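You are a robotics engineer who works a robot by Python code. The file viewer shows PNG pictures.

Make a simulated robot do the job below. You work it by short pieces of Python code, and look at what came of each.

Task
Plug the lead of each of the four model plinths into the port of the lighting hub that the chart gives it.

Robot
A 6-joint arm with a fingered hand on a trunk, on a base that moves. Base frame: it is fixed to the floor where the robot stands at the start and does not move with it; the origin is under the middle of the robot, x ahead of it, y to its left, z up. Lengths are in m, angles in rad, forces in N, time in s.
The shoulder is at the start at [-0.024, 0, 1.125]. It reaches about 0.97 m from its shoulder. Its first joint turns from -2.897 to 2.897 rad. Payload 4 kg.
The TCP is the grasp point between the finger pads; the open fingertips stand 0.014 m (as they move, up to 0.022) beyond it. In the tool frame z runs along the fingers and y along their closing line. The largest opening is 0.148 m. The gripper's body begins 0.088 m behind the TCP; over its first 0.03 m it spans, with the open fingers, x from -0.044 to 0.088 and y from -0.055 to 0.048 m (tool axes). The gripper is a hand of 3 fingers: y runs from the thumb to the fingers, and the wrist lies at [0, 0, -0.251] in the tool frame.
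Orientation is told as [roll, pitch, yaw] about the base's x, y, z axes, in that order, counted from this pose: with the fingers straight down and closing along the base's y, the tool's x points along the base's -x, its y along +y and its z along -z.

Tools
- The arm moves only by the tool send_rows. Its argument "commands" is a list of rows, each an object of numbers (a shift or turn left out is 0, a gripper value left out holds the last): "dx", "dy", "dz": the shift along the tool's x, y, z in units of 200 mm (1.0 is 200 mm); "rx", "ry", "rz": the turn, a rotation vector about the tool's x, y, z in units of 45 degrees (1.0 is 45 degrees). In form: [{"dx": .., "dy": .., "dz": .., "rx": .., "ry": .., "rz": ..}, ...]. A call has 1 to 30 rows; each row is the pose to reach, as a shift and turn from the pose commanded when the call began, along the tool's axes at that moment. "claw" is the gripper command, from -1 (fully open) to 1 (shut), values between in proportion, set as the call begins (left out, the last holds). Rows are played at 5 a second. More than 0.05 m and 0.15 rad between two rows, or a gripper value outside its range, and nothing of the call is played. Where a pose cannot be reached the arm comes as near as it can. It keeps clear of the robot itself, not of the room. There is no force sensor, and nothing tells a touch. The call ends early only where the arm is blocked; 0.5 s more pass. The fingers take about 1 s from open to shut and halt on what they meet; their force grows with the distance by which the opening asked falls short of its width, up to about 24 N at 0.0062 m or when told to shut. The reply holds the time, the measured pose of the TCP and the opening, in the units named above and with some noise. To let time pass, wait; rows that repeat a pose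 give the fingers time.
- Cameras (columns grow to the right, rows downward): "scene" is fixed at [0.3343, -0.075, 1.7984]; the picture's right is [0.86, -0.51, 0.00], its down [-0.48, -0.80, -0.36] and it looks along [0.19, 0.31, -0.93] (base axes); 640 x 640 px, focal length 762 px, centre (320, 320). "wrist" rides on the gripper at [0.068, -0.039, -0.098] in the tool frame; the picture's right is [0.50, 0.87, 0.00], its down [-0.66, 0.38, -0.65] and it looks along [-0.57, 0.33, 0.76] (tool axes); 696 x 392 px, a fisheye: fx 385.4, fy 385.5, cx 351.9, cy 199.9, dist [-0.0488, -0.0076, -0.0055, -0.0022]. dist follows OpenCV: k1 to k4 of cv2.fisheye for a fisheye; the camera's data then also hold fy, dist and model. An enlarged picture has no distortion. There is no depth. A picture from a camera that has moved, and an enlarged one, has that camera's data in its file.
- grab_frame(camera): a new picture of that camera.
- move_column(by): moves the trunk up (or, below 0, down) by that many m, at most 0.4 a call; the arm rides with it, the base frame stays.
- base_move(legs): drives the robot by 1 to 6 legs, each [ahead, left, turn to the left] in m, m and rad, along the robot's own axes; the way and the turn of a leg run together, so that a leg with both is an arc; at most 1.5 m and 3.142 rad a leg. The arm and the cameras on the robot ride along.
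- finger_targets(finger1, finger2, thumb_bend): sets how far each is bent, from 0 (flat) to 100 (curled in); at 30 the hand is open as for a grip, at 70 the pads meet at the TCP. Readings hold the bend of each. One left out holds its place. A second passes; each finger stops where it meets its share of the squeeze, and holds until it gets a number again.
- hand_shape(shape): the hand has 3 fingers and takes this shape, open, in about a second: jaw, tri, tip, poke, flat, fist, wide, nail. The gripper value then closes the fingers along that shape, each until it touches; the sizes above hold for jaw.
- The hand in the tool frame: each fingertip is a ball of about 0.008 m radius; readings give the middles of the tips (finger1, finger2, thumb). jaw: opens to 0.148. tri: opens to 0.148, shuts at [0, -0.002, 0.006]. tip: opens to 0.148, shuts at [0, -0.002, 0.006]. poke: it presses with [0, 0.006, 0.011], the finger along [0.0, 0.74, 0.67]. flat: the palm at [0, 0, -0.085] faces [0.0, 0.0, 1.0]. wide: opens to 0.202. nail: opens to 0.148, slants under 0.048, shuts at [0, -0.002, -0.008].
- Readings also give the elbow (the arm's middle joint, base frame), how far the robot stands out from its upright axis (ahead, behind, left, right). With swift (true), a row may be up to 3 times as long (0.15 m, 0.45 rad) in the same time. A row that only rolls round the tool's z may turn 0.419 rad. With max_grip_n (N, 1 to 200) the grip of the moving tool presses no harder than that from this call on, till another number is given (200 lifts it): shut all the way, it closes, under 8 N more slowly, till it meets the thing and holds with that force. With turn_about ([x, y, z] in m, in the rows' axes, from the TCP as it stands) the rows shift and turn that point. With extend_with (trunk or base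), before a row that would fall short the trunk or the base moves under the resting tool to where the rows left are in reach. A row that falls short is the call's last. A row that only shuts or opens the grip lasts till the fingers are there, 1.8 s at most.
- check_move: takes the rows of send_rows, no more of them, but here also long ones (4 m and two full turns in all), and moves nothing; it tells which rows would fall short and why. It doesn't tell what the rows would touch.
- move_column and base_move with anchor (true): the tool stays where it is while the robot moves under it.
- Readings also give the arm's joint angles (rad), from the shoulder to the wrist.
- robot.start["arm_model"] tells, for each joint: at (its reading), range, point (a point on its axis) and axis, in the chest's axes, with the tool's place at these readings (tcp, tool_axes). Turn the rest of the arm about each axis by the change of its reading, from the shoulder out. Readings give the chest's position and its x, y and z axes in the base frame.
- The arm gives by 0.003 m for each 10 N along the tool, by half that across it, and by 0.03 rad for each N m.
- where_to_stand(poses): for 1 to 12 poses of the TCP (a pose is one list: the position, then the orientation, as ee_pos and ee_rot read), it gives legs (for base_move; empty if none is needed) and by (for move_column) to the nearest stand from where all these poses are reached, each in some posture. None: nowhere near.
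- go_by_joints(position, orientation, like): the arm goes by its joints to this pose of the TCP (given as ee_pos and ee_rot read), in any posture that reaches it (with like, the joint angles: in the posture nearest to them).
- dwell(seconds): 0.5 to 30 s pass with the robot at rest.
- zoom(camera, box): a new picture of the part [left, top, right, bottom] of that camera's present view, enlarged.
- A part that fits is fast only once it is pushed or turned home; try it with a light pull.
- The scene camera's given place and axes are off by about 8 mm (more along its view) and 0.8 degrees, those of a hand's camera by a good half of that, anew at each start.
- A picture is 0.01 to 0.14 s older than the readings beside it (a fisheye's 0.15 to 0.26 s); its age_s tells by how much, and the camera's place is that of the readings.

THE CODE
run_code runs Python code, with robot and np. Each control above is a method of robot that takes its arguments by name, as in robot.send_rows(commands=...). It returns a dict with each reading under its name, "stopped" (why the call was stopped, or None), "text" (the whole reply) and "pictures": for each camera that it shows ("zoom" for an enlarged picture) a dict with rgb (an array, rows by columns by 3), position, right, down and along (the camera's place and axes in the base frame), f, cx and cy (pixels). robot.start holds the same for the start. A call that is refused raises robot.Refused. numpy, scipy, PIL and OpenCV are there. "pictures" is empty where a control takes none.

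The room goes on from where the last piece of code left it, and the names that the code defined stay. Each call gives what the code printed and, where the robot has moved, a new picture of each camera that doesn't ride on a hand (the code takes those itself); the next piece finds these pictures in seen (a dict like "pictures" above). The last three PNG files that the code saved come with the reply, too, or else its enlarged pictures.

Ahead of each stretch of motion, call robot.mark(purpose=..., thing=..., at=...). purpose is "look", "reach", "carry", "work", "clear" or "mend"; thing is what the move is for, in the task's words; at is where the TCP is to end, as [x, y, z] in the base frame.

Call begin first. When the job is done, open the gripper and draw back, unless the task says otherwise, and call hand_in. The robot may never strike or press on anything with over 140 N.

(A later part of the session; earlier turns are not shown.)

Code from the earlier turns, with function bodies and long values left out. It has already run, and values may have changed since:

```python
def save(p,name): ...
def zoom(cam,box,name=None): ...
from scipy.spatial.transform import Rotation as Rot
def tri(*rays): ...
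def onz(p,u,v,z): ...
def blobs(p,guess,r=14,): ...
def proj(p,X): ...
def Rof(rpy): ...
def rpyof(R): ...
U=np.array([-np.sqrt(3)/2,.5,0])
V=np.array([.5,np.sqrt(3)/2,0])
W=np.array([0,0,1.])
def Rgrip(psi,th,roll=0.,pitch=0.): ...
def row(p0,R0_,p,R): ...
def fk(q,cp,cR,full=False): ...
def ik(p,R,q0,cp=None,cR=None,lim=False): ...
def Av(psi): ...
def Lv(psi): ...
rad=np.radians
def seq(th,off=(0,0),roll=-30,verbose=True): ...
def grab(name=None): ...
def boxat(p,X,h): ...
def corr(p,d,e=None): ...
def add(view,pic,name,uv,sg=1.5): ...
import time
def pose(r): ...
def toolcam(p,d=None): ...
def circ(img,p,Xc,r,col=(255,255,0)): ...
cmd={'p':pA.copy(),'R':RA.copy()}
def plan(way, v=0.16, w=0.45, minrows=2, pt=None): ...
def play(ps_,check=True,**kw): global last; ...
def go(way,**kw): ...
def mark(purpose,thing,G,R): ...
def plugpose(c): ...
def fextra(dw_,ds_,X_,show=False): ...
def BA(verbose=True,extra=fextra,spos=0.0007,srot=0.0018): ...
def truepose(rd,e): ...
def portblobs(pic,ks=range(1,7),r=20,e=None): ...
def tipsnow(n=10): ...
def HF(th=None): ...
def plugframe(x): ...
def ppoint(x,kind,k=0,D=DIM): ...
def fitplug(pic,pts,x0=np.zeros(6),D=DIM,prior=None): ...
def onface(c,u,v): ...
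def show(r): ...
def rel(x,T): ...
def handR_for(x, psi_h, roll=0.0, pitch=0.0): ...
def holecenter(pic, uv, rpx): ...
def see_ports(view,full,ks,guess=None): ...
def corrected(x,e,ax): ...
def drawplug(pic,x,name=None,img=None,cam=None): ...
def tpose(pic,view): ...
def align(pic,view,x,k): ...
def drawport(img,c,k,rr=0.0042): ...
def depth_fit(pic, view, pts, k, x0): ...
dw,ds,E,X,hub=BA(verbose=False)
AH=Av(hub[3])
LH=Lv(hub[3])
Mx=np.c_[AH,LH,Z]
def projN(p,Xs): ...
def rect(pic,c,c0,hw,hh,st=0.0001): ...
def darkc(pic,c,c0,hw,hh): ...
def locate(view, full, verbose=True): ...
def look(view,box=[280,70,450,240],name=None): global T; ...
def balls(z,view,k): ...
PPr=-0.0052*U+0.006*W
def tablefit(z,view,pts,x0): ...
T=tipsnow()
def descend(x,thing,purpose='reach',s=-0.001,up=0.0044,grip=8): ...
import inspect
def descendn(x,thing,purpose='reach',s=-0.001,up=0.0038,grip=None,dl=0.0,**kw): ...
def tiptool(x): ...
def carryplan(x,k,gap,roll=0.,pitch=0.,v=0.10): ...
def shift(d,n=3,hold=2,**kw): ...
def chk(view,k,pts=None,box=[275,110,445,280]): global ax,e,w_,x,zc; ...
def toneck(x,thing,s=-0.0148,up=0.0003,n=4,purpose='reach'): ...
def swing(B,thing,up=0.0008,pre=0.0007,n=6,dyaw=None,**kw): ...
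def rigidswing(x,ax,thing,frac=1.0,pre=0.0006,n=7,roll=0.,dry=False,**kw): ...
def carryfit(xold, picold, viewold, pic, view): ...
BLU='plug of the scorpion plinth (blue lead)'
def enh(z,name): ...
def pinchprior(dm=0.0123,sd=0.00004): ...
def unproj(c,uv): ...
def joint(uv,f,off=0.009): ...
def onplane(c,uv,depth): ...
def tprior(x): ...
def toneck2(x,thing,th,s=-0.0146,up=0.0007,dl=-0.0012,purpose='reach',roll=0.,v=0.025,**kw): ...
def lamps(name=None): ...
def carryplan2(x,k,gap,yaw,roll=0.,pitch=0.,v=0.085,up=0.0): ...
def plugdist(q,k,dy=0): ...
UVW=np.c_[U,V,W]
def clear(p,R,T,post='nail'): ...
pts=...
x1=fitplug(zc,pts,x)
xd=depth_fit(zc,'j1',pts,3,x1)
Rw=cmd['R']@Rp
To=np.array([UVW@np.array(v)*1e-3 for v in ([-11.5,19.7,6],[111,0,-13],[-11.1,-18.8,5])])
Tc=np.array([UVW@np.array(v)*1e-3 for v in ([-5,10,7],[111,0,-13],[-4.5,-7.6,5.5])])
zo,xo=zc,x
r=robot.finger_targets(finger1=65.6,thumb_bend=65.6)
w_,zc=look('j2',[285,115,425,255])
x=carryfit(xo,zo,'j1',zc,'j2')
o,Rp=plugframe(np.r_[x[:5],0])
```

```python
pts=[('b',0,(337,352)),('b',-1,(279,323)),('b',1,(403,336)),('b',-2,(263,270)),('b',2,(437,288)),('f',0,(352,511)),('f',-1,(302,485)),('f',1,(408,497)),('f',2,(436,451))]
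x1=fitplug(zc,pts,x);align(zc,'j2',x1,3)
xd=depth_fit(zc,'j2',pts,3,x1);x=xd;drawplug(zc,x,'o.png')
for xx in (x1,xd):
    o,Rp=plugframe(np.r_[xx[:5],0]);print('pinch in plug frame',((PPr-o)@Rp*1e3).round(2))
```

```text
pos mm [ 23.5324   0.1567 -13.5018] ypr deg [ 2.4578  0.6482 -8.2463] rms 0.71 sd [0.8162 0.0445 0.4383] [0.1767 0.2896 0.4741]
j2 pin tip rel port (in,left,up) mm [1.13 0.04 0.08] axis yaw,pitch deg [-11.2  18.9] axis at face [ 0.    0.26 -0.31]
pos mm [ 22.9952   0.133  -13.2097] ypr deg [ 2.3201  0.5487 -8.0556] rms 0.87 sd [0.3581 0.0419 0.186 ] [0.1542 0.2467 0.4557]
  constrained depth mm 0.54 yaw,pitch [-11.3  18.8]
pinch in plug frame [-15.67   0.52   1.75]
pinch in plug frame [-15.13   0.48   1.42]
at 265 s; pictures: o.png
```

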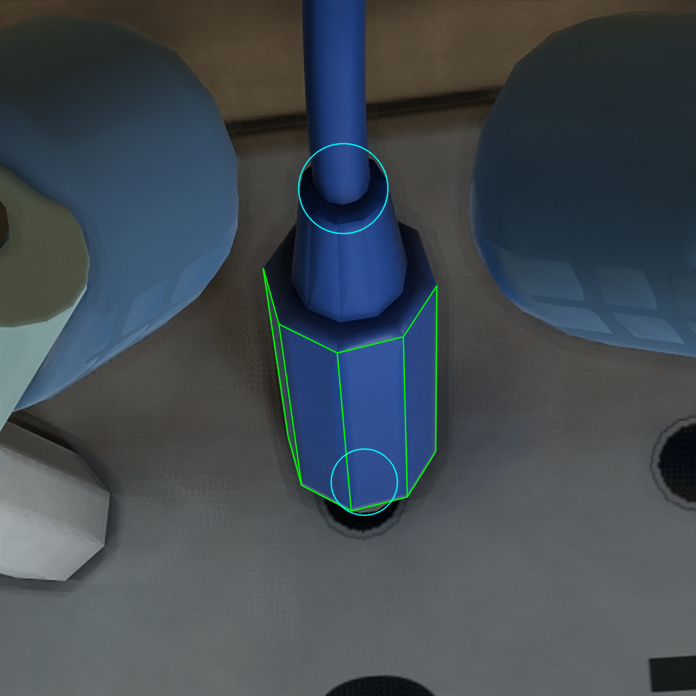

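```python
zo,xo=zc,x
o,Rp=plugframe(np.r_[x[:5],0]);d=Mx.T@(cmd['R']@Rp@np.array([0,-1.2,-1.8]));print(d)
shift(d,n=2,hold=2)
w_,zc=look('j3',[285,115,425,255]);balls(zc,'j3',3)
x=carryfit(xo,zo,'j2',zc,'j3');drawplug(zc,x,'o.png')
o,Rp=plugframe(np.r_[x[:5],0]);print('pinch in plug frame',((PPr-o)@Rp*1e3).round(2))
```

```text
[ 0.3674 -1.2009 -1.7615]
rows 4 stopped None t 265.4 | meas-cmd mm [-1.7826  1.5841  0.5052] mrad [ 2.4372 -1.7361 -2.0413]
  pinch [0.5392 0.2843 0.83  ] q [-0.321, 0.806, 0.0, 1.775, -1.155, -0.384, -0.347] tips [[0.0153, 0.0087, 0.0057], [-0.0958, 0.0554, -0.0134], [0.0001, -0.0182, 0.0067]] [65.0, 4.0, 64.0] chest [-0.0541, 0.001, 1.129]
t 265.4 meas-cmd [-1.7826  1.5841  0.5052] [ 2.4372 -1.7361 -2.0413] bend [65.0, 4.0, 64.0] width 0.0152
[[-8.9, 15.2, 5.7], [-9.2, -15.7, 6.7]]
true-cmd [0.49 0.48 0.78] balls rel port [[-35.9, 22.3, -14.5], [-43.0, -7.7, -16.6]] mid [-39.43   7.34 -15.55]
pinch in plug frame [-14.58  -1.04  -0.54]
at 265 s; pictures: scene, zj3.png, o.png
```

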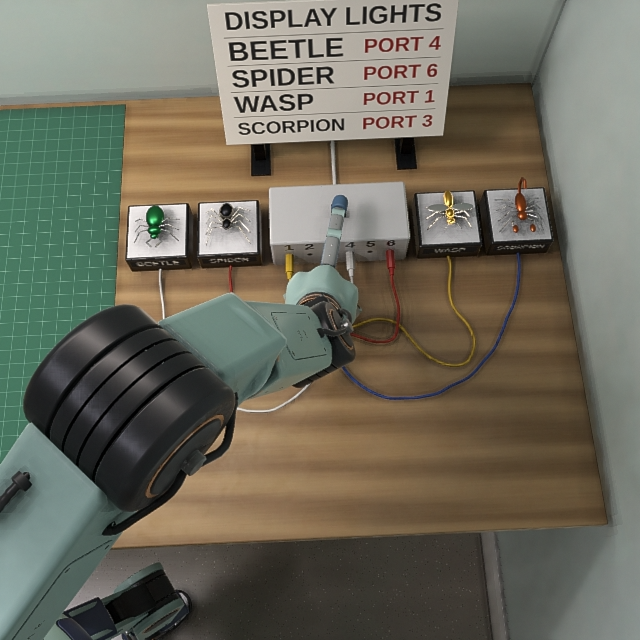

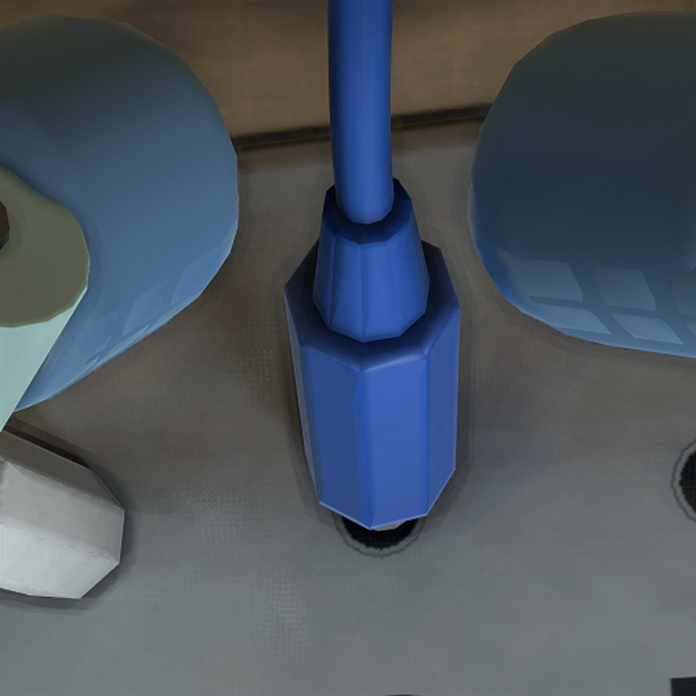

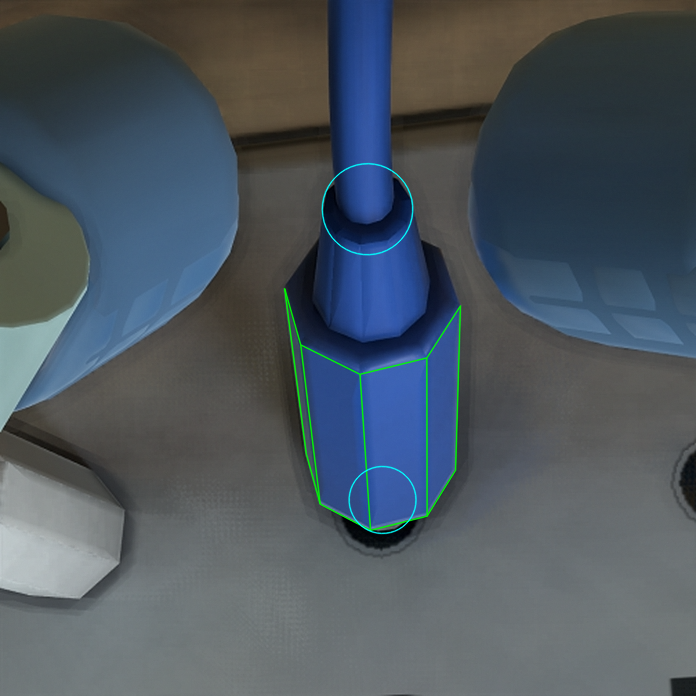

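```python
r=robot.finger_targets(finger1=69.8,thumb_bend=69.8);last=r;show(r);time.sleep(0.5)
w_,zc=look('j4',[285,115,425,255]);enh(zc,'zj4.png');print((T@np.c_[U,V,W]*1e3).round(1));balls(zc,'j4',3)
```

```text
t 266.6 meas-cmd [-0.7826 -0.4159  0.1052] [ 1.4158 -0.9119 -3.568 ] bend [68.0, 4.0, 69.0] width 0.0031
[[-4.1, 9.1, 6.5], [-4.7, -8.4, 6.3]]
[[ -4.7  10.    7. ]
 [110.7  -0.2 -13.1]
 [ -4.9  -8.4   5.9]]
true-cmd [-0.17  0.82  0.82] balls rel port [[-34.3, 16.4, -13.2], [-39.2, -1.4, -13.6]] mid [-36.78   7.52 -13.4 ]
at 267 s; pictures: scene, zj4.png
```

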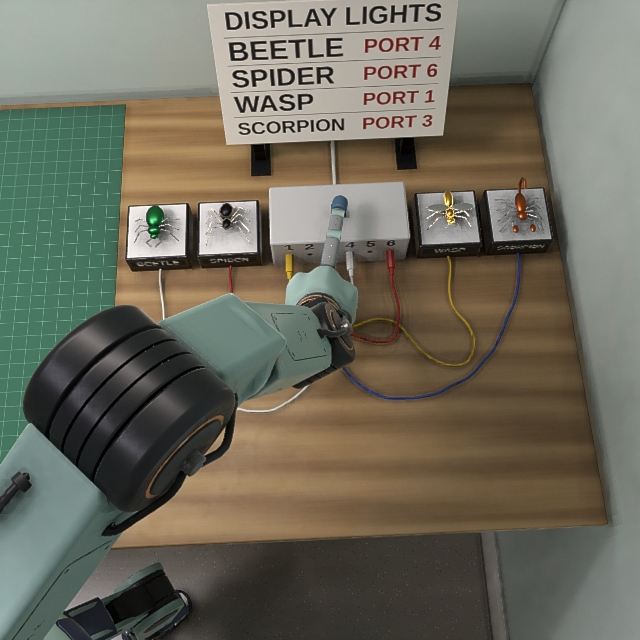

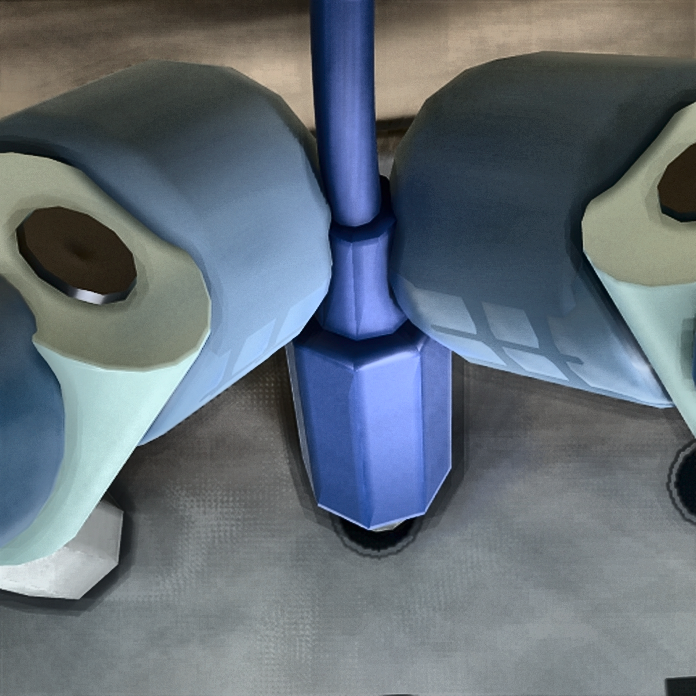

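```python
pts=[('b',0,(353,371)),('b',1,(420,354)),('f',0,(369,529)),('f',-1,(318,504)),('f',1,(425,514)),('f',2,(451,467))]
xd=depth_fit(zc,'j4',pts,3,x);rel(xd,T);x=xd;drawplug(zc,x,'o.png');e,ax=align(zc,'j4',x,3)
print(rigidswing(x,ax,BLU,dry=True)[:200])
a=Mx@ax;c=np.cross(a,AH);Rf=Rot.from_rotvec(c/np.linalg.norm(c)*np.arcsin(np.linalg.norm(c))).as_matrix()@cmd['R']
print('final tilt',np.degrees(np.arcsin((Rf@U)[2])),'roll',np.degrees(np.arcsin((Rf@V)[2])),'yaw',np.degrees(np.arctan2(-(Rf@V)@AH,(Rf@V)@LH)))
```

```text
pos mm [ 22.6891   1.1455 -11.6077] ypr deg [ 2.8521  0.8148 -6.5754] rms 0.64 sd [0.3889 0.0746 0.1974] [0.194  0.2709 0.7102]
  constrained depth mm 0.19 yaw,pitch [-10.7  19.1]
tip in plug frame [-13.6   9.5  -0.9] 9.6
tip in plug frame [-15.1  -8.8   0.1] 8.8
axis below pinch line mm -0.39
j4 pin tip rel port (in,left,up) mm [0.19 0.12 0.06] axis yaw,pitch deg [-10.7  19.1] axis at face [ 0.    0.15 -0.01]
every row is in reach
fingertips at the last pose, as now bent (base frame): [[0.551, 0.304, 0.832], [0.612, 0.385, 0.892], [0.566, 0.294, 0.833]]
final tilt 20.99497833892698 roll 0.9205901827476328 yaw -2.8216715046419334
at 267 s; pictures: scene, o.png
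```

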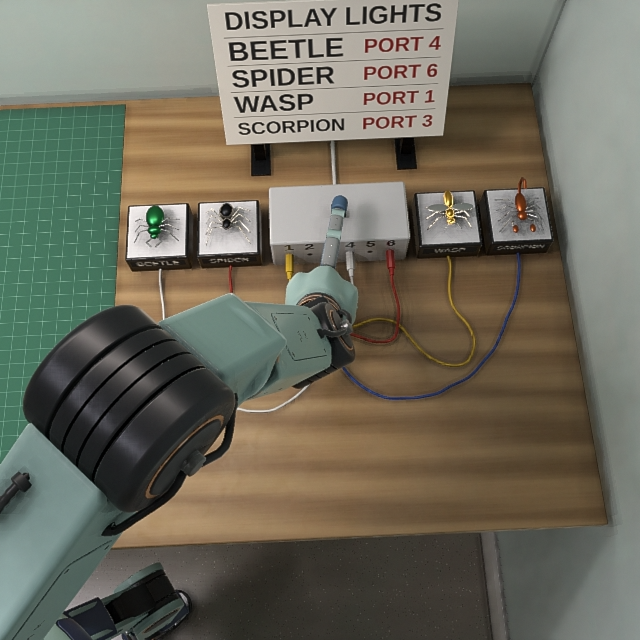

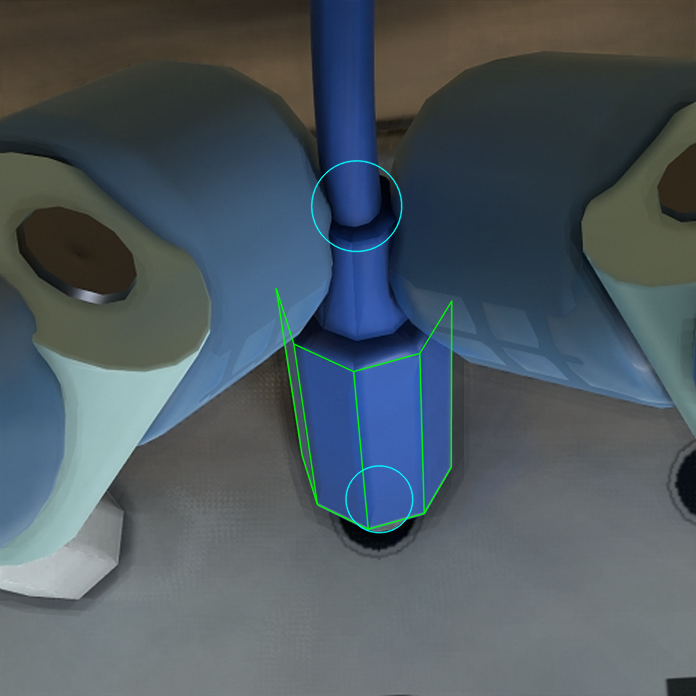

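```python
src=inspect.getsource(rigidswing).replace('0.023','0.025');exec(src)
rigidswing(x,ax,BLU,n=13,pre=0.0015,roll=rad(2))
w_,zc=look('j5',[285,115,425,255]);B=balls(zc,'j5',3);print((T@np.c_[U,V,W]*1e3).round(1));enh(zc,'zj5.png')
drawplug(zc,x,'o.png');e,ax=align(zc,'j5',x,3)
```

```text
rows 15 stopped None t 269.7 | meas-cmd mm [ 1.1464 -0.7531  0.0434] mrad [-0.6593 -2.5711  0.2109]
  pinch [0.5512 0.2795 0.8457] q [-0.361, 0.827, 0.0, 1.477, -2.676, -0.499, 1.035] tips [[0.0077, 0.006, 0.0064], [-0.0958, 0.0554, -0.0134], [-0.0001, -0.0096, 0.0063]] [69.0, 4.0, 69.0] chest [-0.0542, 0.0008, 1.129]
t 269.7 meas-cmd [ 1.1464 -0.7531  0.0434] [-0.6593 -2.5711  0.2109] bend [69.0, 4.0, 69.0] width 0.0031
[[-3.7, 9.0, 6.4], [-4.7, -8.4, 6.3]]
true-cmd [-0.22  0.03  0.04] balls rel port [[-37.1, 8.5, -0.1], [-39.0, -9.3, -1.3]] mid [-38.07  -0.38  -0.68]
[[ -3.8   9.6   6. ]
 [110.7  -0.1 -13.2]
 [ -4.9  -8.3   5.9]]
j5 pin tip rel port (in,left,up) mm [ 1.71 -0.47 -0.99] axis yaw,pitch deg [ 0.1 -0.1] axis at face [ 0.   -0.47 -0.99]
at 270 s; pictures: scene, zj5.png, o.png
```

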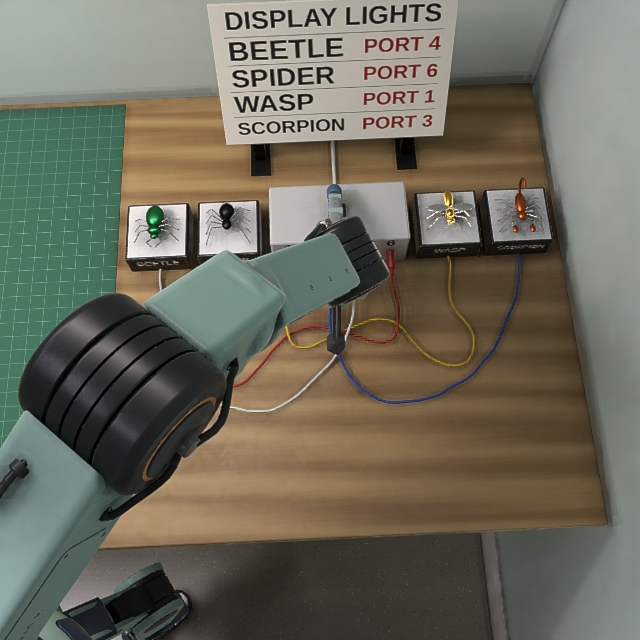

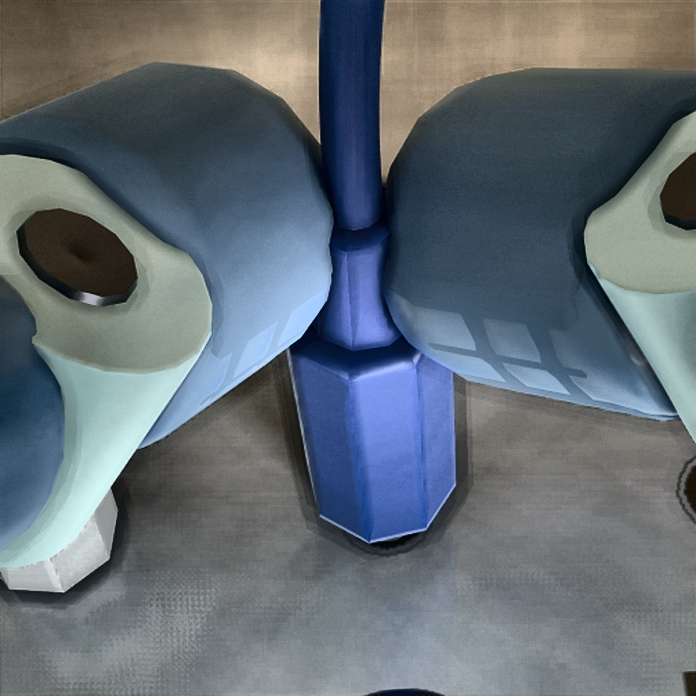

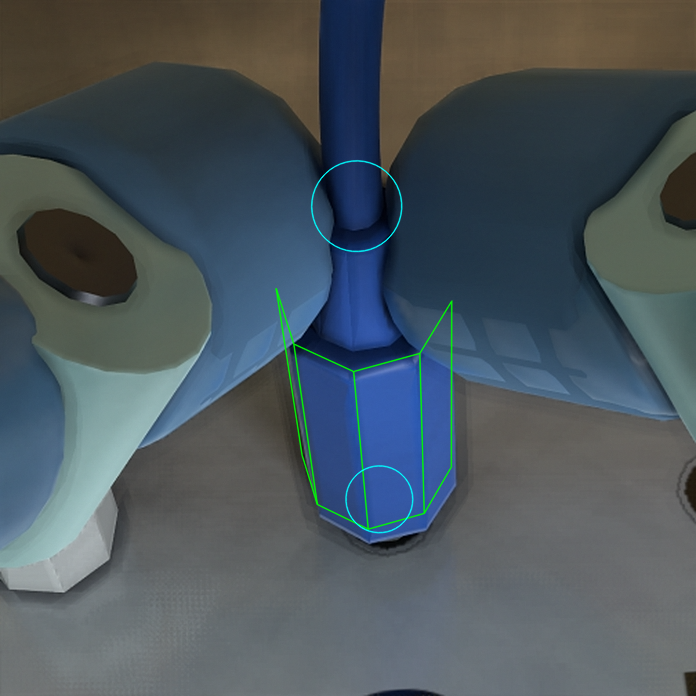

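```python
print(x)
enh(zc,'j5e.png')
save(zc,'j5r.png') if 'save' in globals() else None
```

```text
[ 0.0227  0.0011 -0.0116  0.0498  0.0142 -0.1148]
at 270 s; pictures: j5e.png, j5r.png
```

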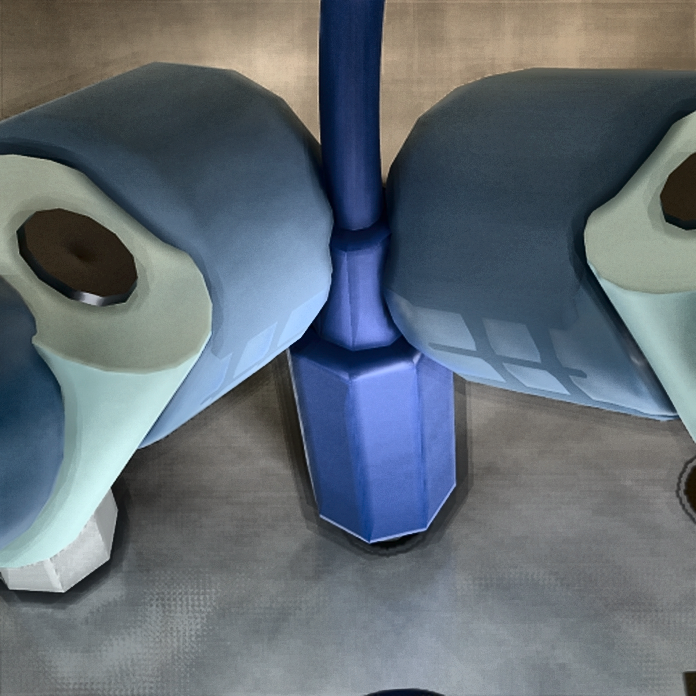

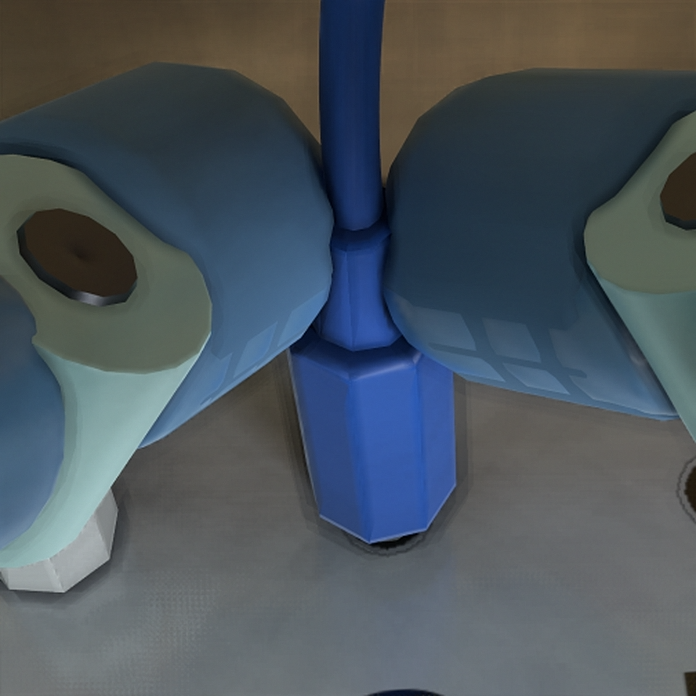

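```python
pts=[('b',0,(352,379)),('b',1,(417,361)),('f',0,(370,542)),('f',-1,(320,515)),('f',1,(427,529)),('f',2,(455,485))]
xf=fitplug(zc,pts,x);align(zc,'j5',xf,3)
x=depth_fit(zc,'j5',pts,3,xf);e,ax=align(zc,'j5',x,3);rel(x,T);balls(zc,'j5',3)
_=drawplug(zc,x,'j5f.png')
```

```text
pos mm [ 24.2328   1.3816 -11.5809] ypr deg [ 3.4866  2.6506 -9.2482] rms 0.79 sd [1.5596 0.0887 0.7812] [0.2108 0.4132 0.7536]
j5 pin tip rel port (in,left,up) mm [ 3.25 -0.06 -0.15] axis yaw,pitch deg [0.7 1.8] axis at face [ 0.   -0.1  -0.25]
pos mm [ 23.7144   1.3794 -11.3236] ypr deg [ 3.5174  2.5426 -9.3668] rms 0.77 sd [0.373  0.0754 0.1865] [0.1989 0.2716 0.7183]
  constrained depth mm 2.74 yaw,pitch [0.7 1.7]
j5 pin tip rel port (in,left,up) mm [ 2.74 -0.04  0.07] axis yaw,pitch deg [0.7 1.7] axis at face [ 0.   -0.07 -0.01]
tip in plug frame [-14.    9.1   0.5] 9.1
tip in plug frame [-16.2  -8.7   0.3] 8.7
axis below pinch line mm 0.44
true-cmd [-0.22  0.03  0.04] balls rel port [[-37.1, 8.5, -0.1], [-39.0, -9.3, -1.3]] mid [-38.07  -0.38  -0.68]
at 270 s; pictures: j5f.png
```

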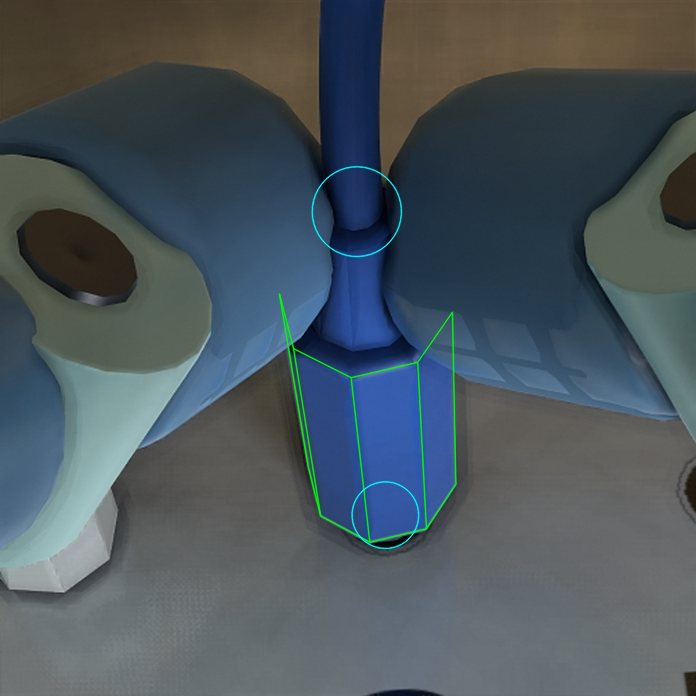

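```python
robot.mark(purpose='work',thing=BLU,at=[float(v) for v in cmd['p']+Mx@np.array([0.013,0.001,0.003])])
shift([4.8,0.7,1.6],n=3,hold=2)
w_,zc=look('j6',[285,115,425,255]);balls(zc,'j6',3);enh(zc,'j6e.png')
```

```text
rows 5 stopped None t 270.8 | meas-cmd mm [-2.1826 -1.8222 -0.5566] mrad [-1.1566  0.5377  2.4961]
  pinch [0.5495 0.283  0.8467] q [-0.367, 0.829, 0.0, 1.468, -2.688, -0.506, 1.052] tips [[0.0088, 0.005, 0.0062], [-0.0958, 0.0554, -0.0134], [0.0006, -0.0114, 0.006]] [69.0, 4.0, 69.0] chest [-0.0544, -0.0006, 1.1292]
t 270.8 meas-cmd [-2.1826 -1.8222 -0.5566] [-1.1566  0.5377  2.4961] bend [69.0, 4.0, 69.0] width 0.0031
[[-5.1, 8.7, 6.2], [-6.2, -9.6, 6.0]]
true-cmd [-2.41  0.73 -0.06] balls rel port [[-35.9, 9.6, 1.0], [-36.6, -8.7, -1.0]] mid [-36.26   0.46   0.02]
at 271 s; pictures: scene, zj6.png, j6e.png
```

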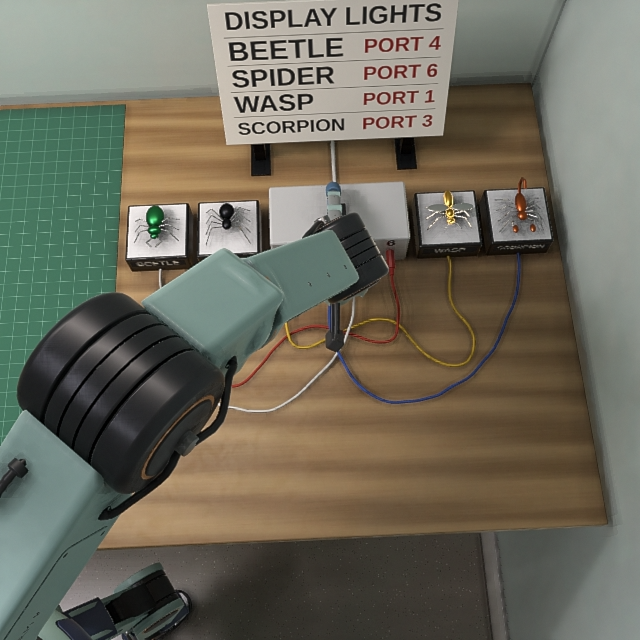

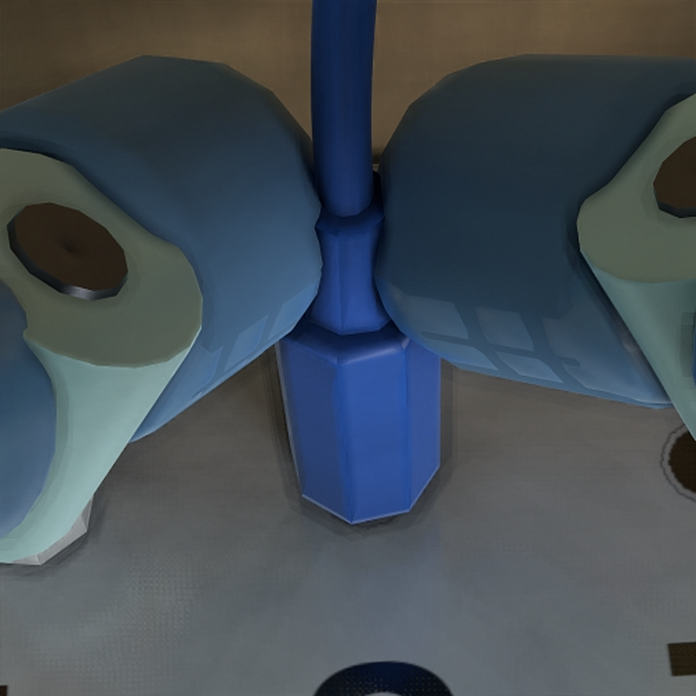

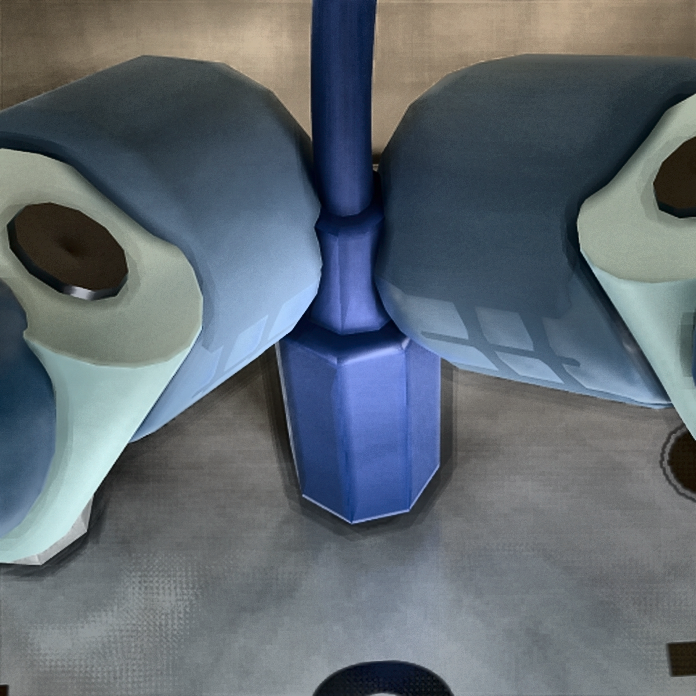

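```python
pts=[('b',0,(337,364)),('b',1,(404,347)),('f',0,(353,523)),('f',-1,(303,497)),('f',1,(410,511)),('f',2,(440,465))]
xf=fitplug(zc,pts,x);align(zc,'j6',xf,3)
x=depth_fit(zc,'j6',pts,3,xf);e,ax=align(zc,'j6',x,3);rel(x,T)
```

```text
pos mm [ 21.6171   0.2684 -11.5846] ypr deg [ 2.665   0.9276 -9.1154] rms 0.45 sd [1.5063 0.0813 0.7719] [0.2071 0.3912 0.7363]
j6 pin tip rel port (in,left,up) mm [3.21 0.   0.49] axis yaw,pitch deg [-0.1 -0.1] axis at face [0.   0.01 0.49]
pos mm [ 22.656    0.2868 -12.1171] ypr deg [ 2.6725  1.1339 -9.1165] rms 0.5 sd [0.3708 0.0745 0.1887] [0.2    0.2655 0.7107]
  constrained depth mm 4.24 yaw,pitch [-0.1  0.2]
j6 pin tip rel port (in,left,up) mm [ 4.24 -0.    0.03] axis yaw,pitch deg [-0.1  0.2] axis at face [0.   0.   0.02]
tip in plug frame [-14.5   9.6   0.6] 9.6
tip in plug frame [-15.1  -8.8  -0.5] 8.8
axis below pinch line mm 0.05
at 271 s; pictures: none, as the robot has not moved
```

```python
shift([5.0,0.3,1.1],n=3,hold=2)
w_,zc=look('j7',[285,115,425,255]);balls(zc,'j7',3);enh(zc,'j7e.png')
```

```text
rows 5 stopped None t 272.3 | meas-cmd mm [-1.3586 -4.4807 -0.7566] mrad [-2.8682 -0.3288  1.9309]
  pinch [0.5524 0.2849 0.8476] q [-0.37, 0.836, 0.0, 1.452, -2.704, -0.515, 1.072] tips [[0.0101, 0.0075, 0.0064], [-0.0958, 0.0554, -0.0134], [0.0006, -0.0087, 0.005]] [67.0, 4.0, 69.0] chest [-0.0544, -0.0018, 1.13]
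t 272.3 meas-cmd [-1.3586 -4.4807 -0.7566] [-2.8682 -0.3288  1.9309] bend [67.0, 4.0, 69.0] width 0.0045
[[-5.0, 11.5, 6.4], [-4.9, -7.2, 5.0]]
true-cmd [-3.55 -0.35 -0.01] balls rel port [[-31.1, 11.9, 1.5], [-32.4, -7.9, 2.5]] mid [-31.74   2.01   2.02]
at 272 s; pictures: scene, zj7.png, j7e.png
```

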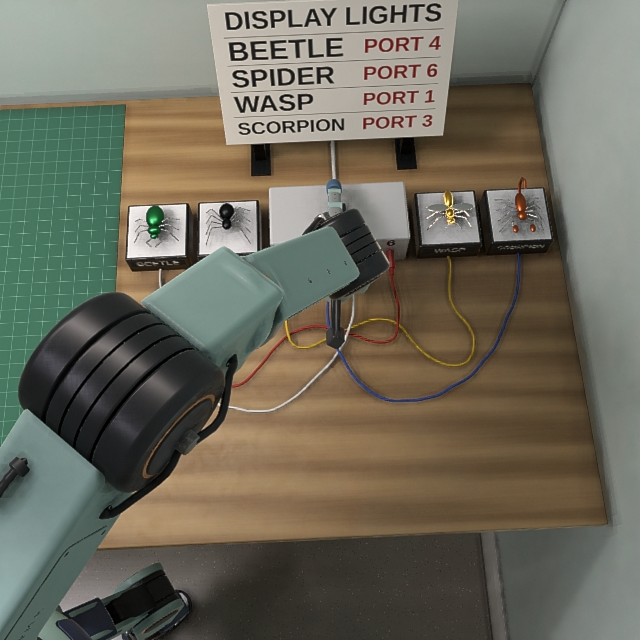

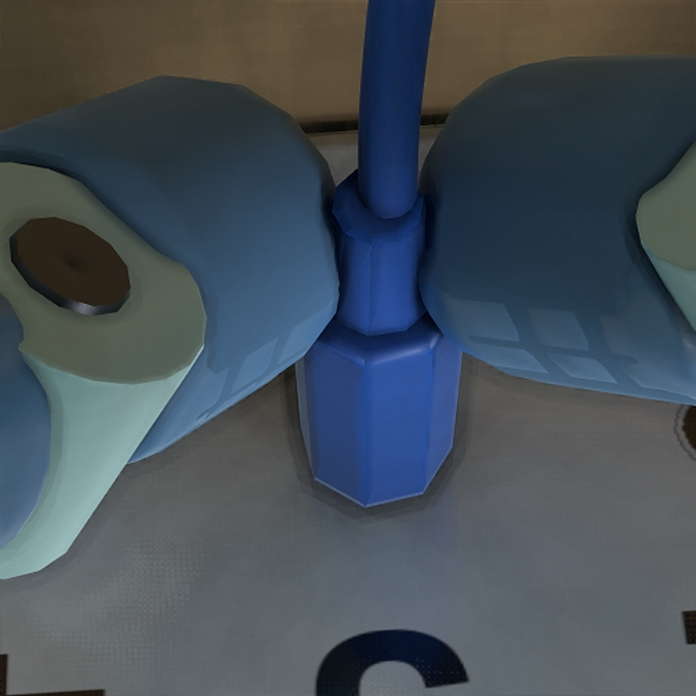

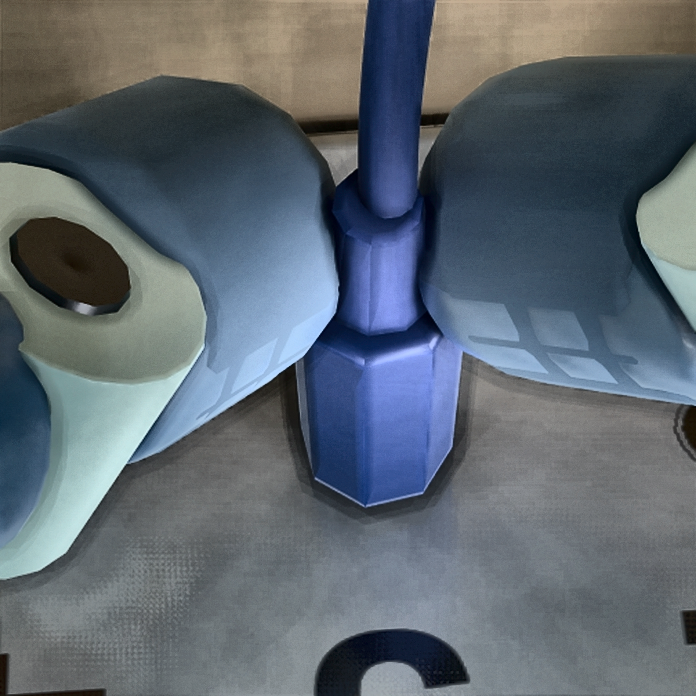

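```python
pts=[('b',0,(360,366)),('b',1,(432,351)),('f',0,(366,506)),('f',-1,(315,478)),('f',1,(424,493)),('f',2,(453,447))]
xf=fitplug(zc,pts,x);align(zc,'j7',xf,3)
x=depth_fit(zc,'j7',pts,3,xf);e,ax=align(zc,'j7',x,3);rel(x,T)
_=drawplug(zc,x,'j7f.png')
print([ (np.array(grab()['rgb']).shape)])
for i in range(3): print((tipsnow()@np.c_[U,V,W]*1e3)[[0,2]].round(1).tolist())
```

```text
pos mm [ 18.6534   1.6479 -10.6242] ypr deg [ 1.2143 -3.4434 -9.4135] rms 0.7 sd [1.4442 0.0862 0.748 ] [0.2036 0.3335 0.7039]
j7 pin tip rel port (in,left,up) mm [4.07 0.14 0.6 ] axis yaw,pitch deg [-1.3 -4.7] axis at face [0.   0.23 0.94]
pos mm [ 20.8103   1.6762 -11.7365] ypr deg [ 1.1102 -3.0947 -9.0725] rms 1.12 sd [0.4031 0.0731 0.2057] [0.2007 0.2496 0.6862]
  constrained depth mm 6.21 yaw,pitch [-1.5 -4.4]
j7 pin tip rel port (in,left,up) mm [ 6.21  0.06 -0.41] axis yaw,pitch deg [-1.5 -4.4] axis at face [0.   0.22 0.07]
tip in plug frame [-11.9  10.8  -1.5] 10.9
tip in plug frame [-12.8  -8.9   0.4] 8.9
axis below pinch line mm -0.44
[(392, 696, 3)]
[[-4.7, 12.3, 6.9], [-4.4, -7.5, 4.9]]
[[-4.7, 12.3, 6.9], [-4.4, -7.5, 4.9]]
[[-4.7, 12.3, 6.9], [-4.4, -7.5, 4.9]]
at 272 s; pictures: scene, j7f.png
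```

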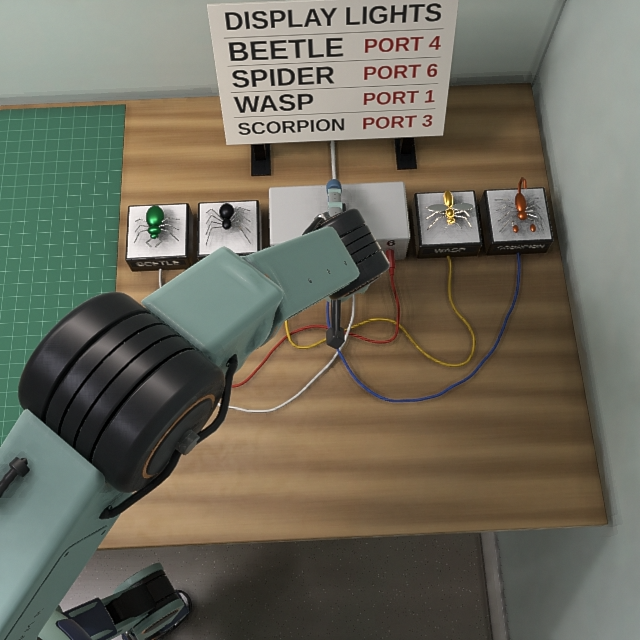

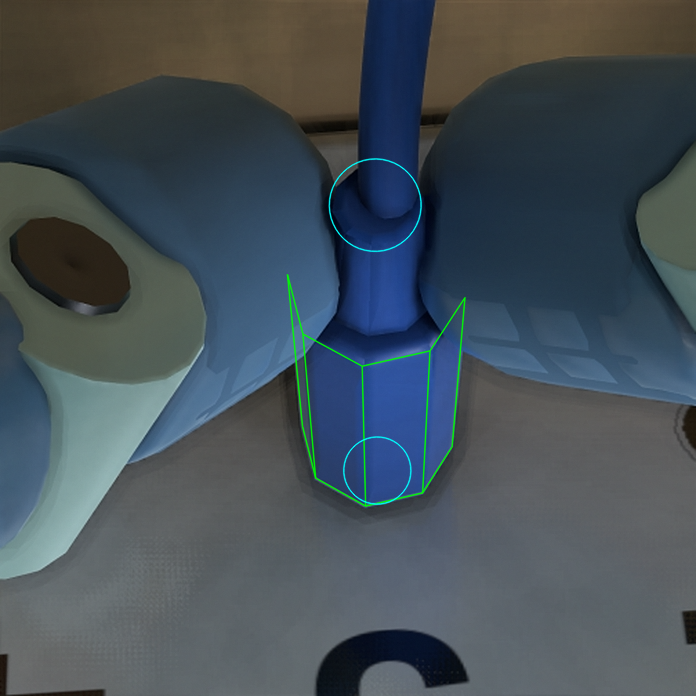

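```python
shift([1.5,-1.0,-1.8],n=3,hold=2)
w_,zc=look('j8',[285,115,425,255]);balls(zc,'j8',3);enh(zc,'j8e.png')
```

```text
rows 5 stopped None t 273.7 | meas-cmd mm [-0.6446 -1.6378  1.4434] mrad [-1.6055  1.4331 -1.5035]
  pinch [0.5547 0.2886 0.848 ] q [-0.374, 0.841, 0.0, 1.443, -2.705, -0.517, 1.077] tips [[0.0104, 0.0068, 0.0073], [-0.0958, 0.0554, -0.0134], [-0.0003, -0.0095, 0.0064]] [67.0, 4.0, 69.0] chest [-0.0542, -0.0013, 1.13]
t 273.7 meas-cmd [-0.6446 -1.6378  1.4434] [-1.6055  1.4331 -1.5035] bend [67.0, 4.0, 69.0] width 0.0048
[[-5.6, 11.1, 7.3], [-4.5, -8.4, 6.4]]
true-cmd [-2.46  0.74  0.52] balls rel port [[-29.1, 12.4, -0.0], [-29.6, -7.8, 0.3]] mid [-29.33   2.33   0.15]
at 274 s; pictures: scene, zj8.png, j8e.png
```

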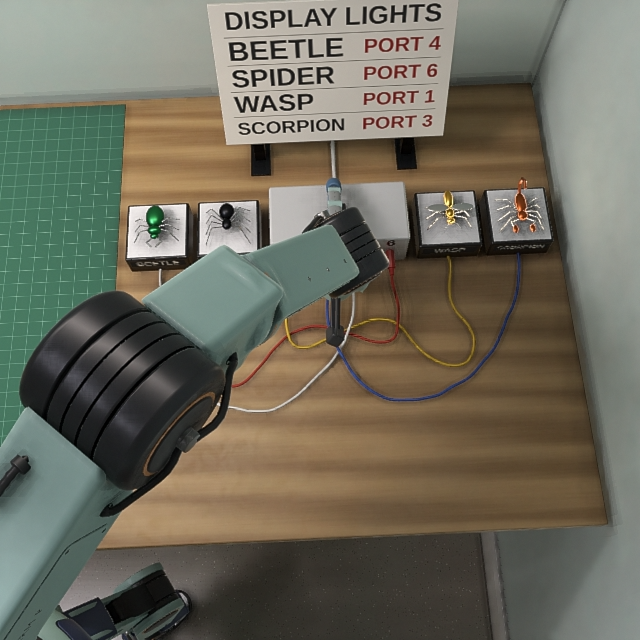

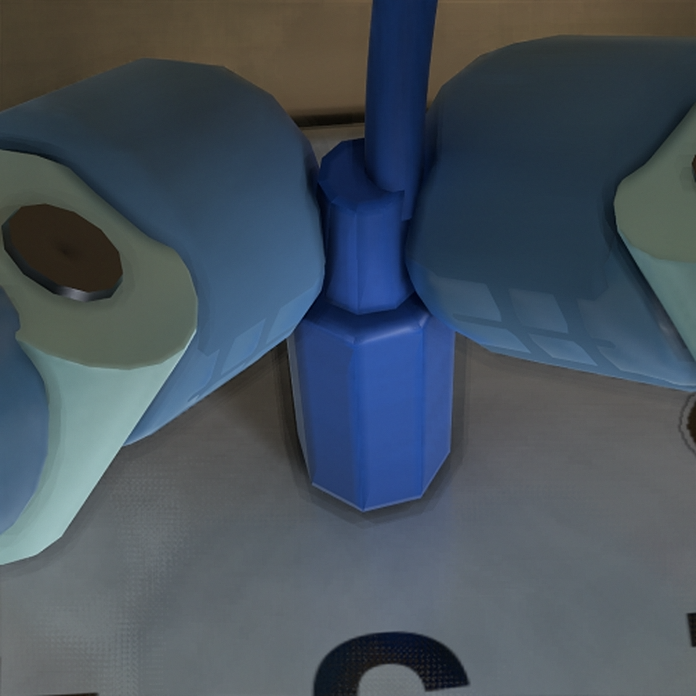

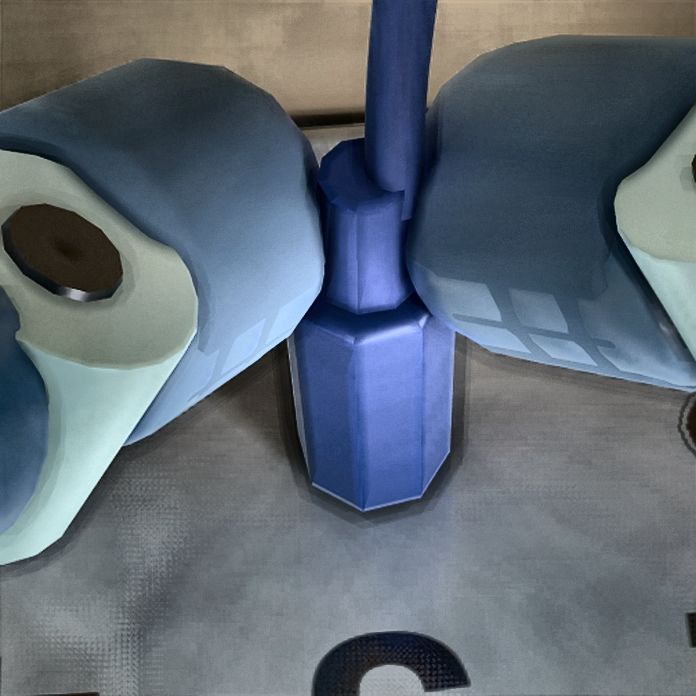

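```python
pts=[('b',0,(355,345)),('b',1,(424,329)),('f',0,(362,510)),('f',-1,(312,484)),('f',1,(421,497)),('f',2,(450,451))]
xf=fitplug(zc,pts,x);align(zc,'j8',xf,3)
x=depth_fit(zc,'j8',pts,3,xf);e,ax=align(zc,'j8',x,3);rel(x,T)
_=drawplug(zc,x,'j8f.png')
```

```text
pos mm [ 19.0984   1.2398 -11.5506] ypr deg [ 1.606   0.8604 -8.5448] rms 0.36 sd [1.4479 0.0848 0.7581] [0.203  0.3893 0.7248]
j8 pin tip rel port (in,left,up) mm [ 7.17 -0.06  0.41] axis yaw,pitch deg [-1.1 -0.2] axis at face [0.   0.08 0.44]
pos mm [ 19.9821   1.2498 -12.0113] ypr deg [ 1.5779  1.0455 -8.4198] rms 0.48 sd [0.3439 0.0724 0.1772] [0.2001 0.2556 0.6968]
  constrained depth mm 8.05 yaw,pitch [-1.2 -0.1]
j8 pin tip rel port (in,left,up) mm [ 8.05 -0.09  0.01] axis yaw,pitch deg [-1.2 -0.1] axis at face [0.   0.08 0.02]
tip in plug frame [-11.7  11.7  -0.7] 11.7
tip in plug frame [-11.7  -8.4   0.7] 8.5
axis below pinch line mm 0.12
at 274 s; pictures: j8f.png
```

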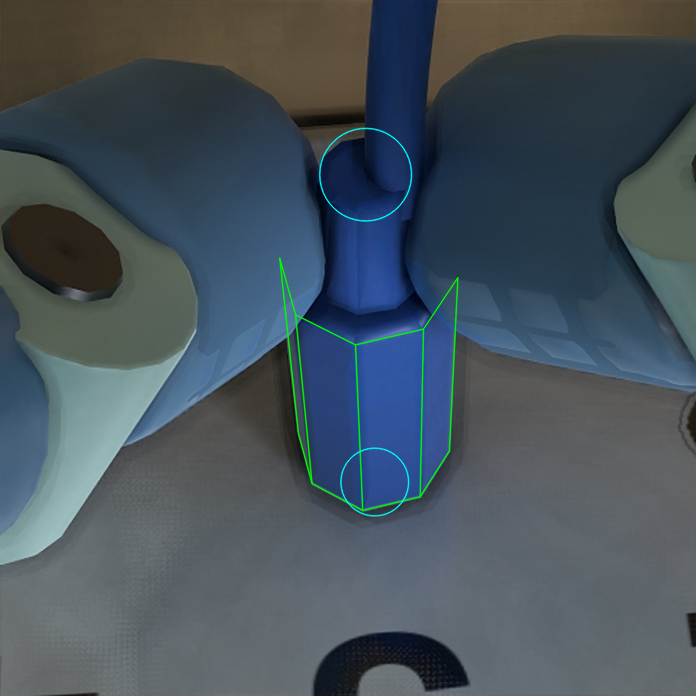

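```python
shift([2.8,-1.0,0.1],n=2,hold=2)
w_,zc=look('j9',[285,115,425,255]);balls(zc,'j9',3);enh(zc,'j9e.png')
```

```text
rows 4 stopped None t 275.1 | meas-cmd mm [-2.0392 -1.9437  0.0434] mrad [-3.3653  2.784   0.2161]
  pinch [0.5555 0.2903 0.8468] q [-0.374, 0.848, 0.0, 1.431, -2.707, -0.522, 1.08] tips [[0.0106, 0.0039, 0.0071], [-0.0958, 0.0554, -0.0134], [-0.0006, -0.0129, 0.0073]] [68.0, 4.0, 69.0] chest [-0.0544, -0.0013, 1.13]
t 275.1 meas-cmd [-2.0392 -1.9437  0.0434] [-3.3653  2.784   0.2161] bend [68.0, 4.0, 69.0] width 0.0042
[[-7.2, 8.7, 7.1], [-5.9, -11.5, 7.3]]
true-cmd [-3.29  0.59 -0.15] balls rel port [[-29.0, 10.3, -1.3], [-27.7, -9.7, -1.4]] mid [-28.37   0.29  -1.36]
at 275 s; pictures: scene, zj9.png, j9e.png
```

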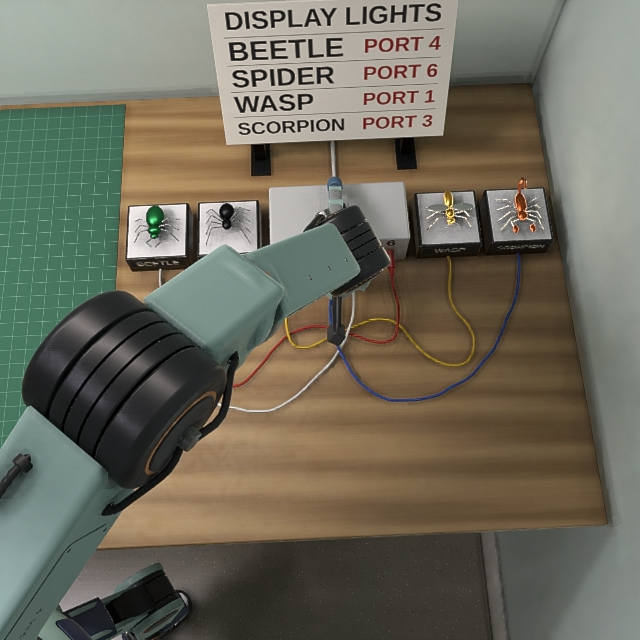

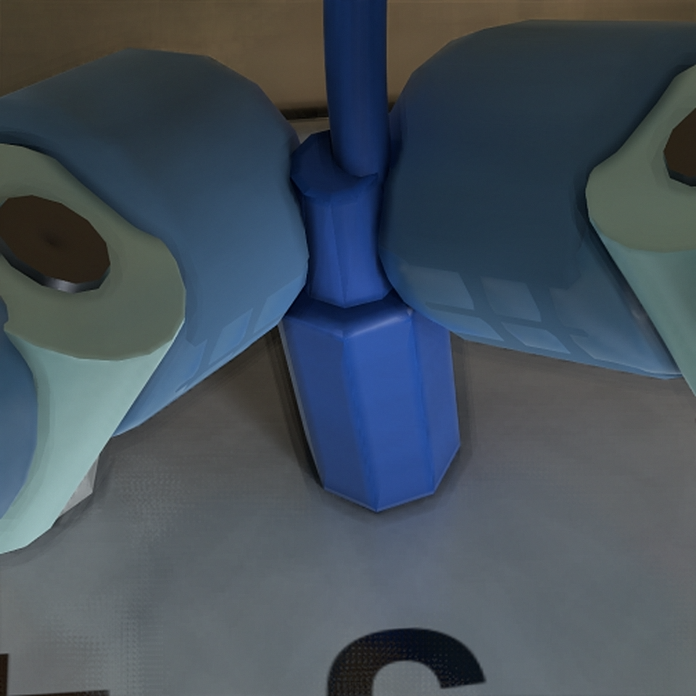

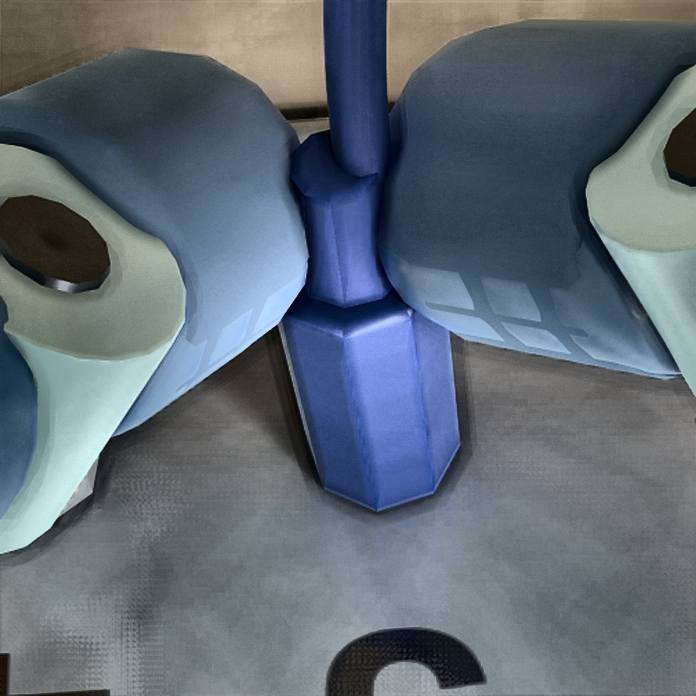

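```python
pts=[('b',0,(344,337)),('b',1,(412,317)),('f',0,(377,511)),('f',-1,(325,488)),('f',1,(433,493)),('f',2,(460,446))]
xf=fitplug(zc,pts,x);align(zc,'j9',xf,3)
x=depth_fit(zc,'j9',pts,3,xf);e,ax=align(zc,'j9',x,3);rel(x,T)
_=drawplug(zc,x,'j9f.png')
```

```text
pos mm [ 20.0124   0.9019 -12.358 ] ypr deg [ 5.6445  2.5394 -5.7708] rms 0.29 sd [1.47   0.0851 0.7744] [0.2088 0.4184 0.7417]
j9 pin tip rel port (in,left,up) mm [ 9.98  0.28 -0.15] axis yaw,pitch deg [2.9 1.6] axis at face [ 0.   -0.22 -0.44]
pos mm [ 19.1447   0.9069 -11.9085] ypr deg [ 5.6627  2.3365 -6.0291] rms 0.58 sd [0.3225 0.0714 0.1674] [0.2004 0.2557 0.699 ]
  constrained depth mm 9.13 yaw,pitch [2.9 1.4]
j9 pin tip rel port (in,left,up) mm [9.13 0.32 0.22] axis yaw,pitch deg [2.9 1.4] axis at face [ 0.   -0.15 -0.01]
tip in plug frame [-11.9  11.9  -1.2] 11.9
tip in plug frame [-11.7  -8.1  -0.3] 8.1
axis below pinch line mm -0.66
at 275 s; pictures: j9f.png
```

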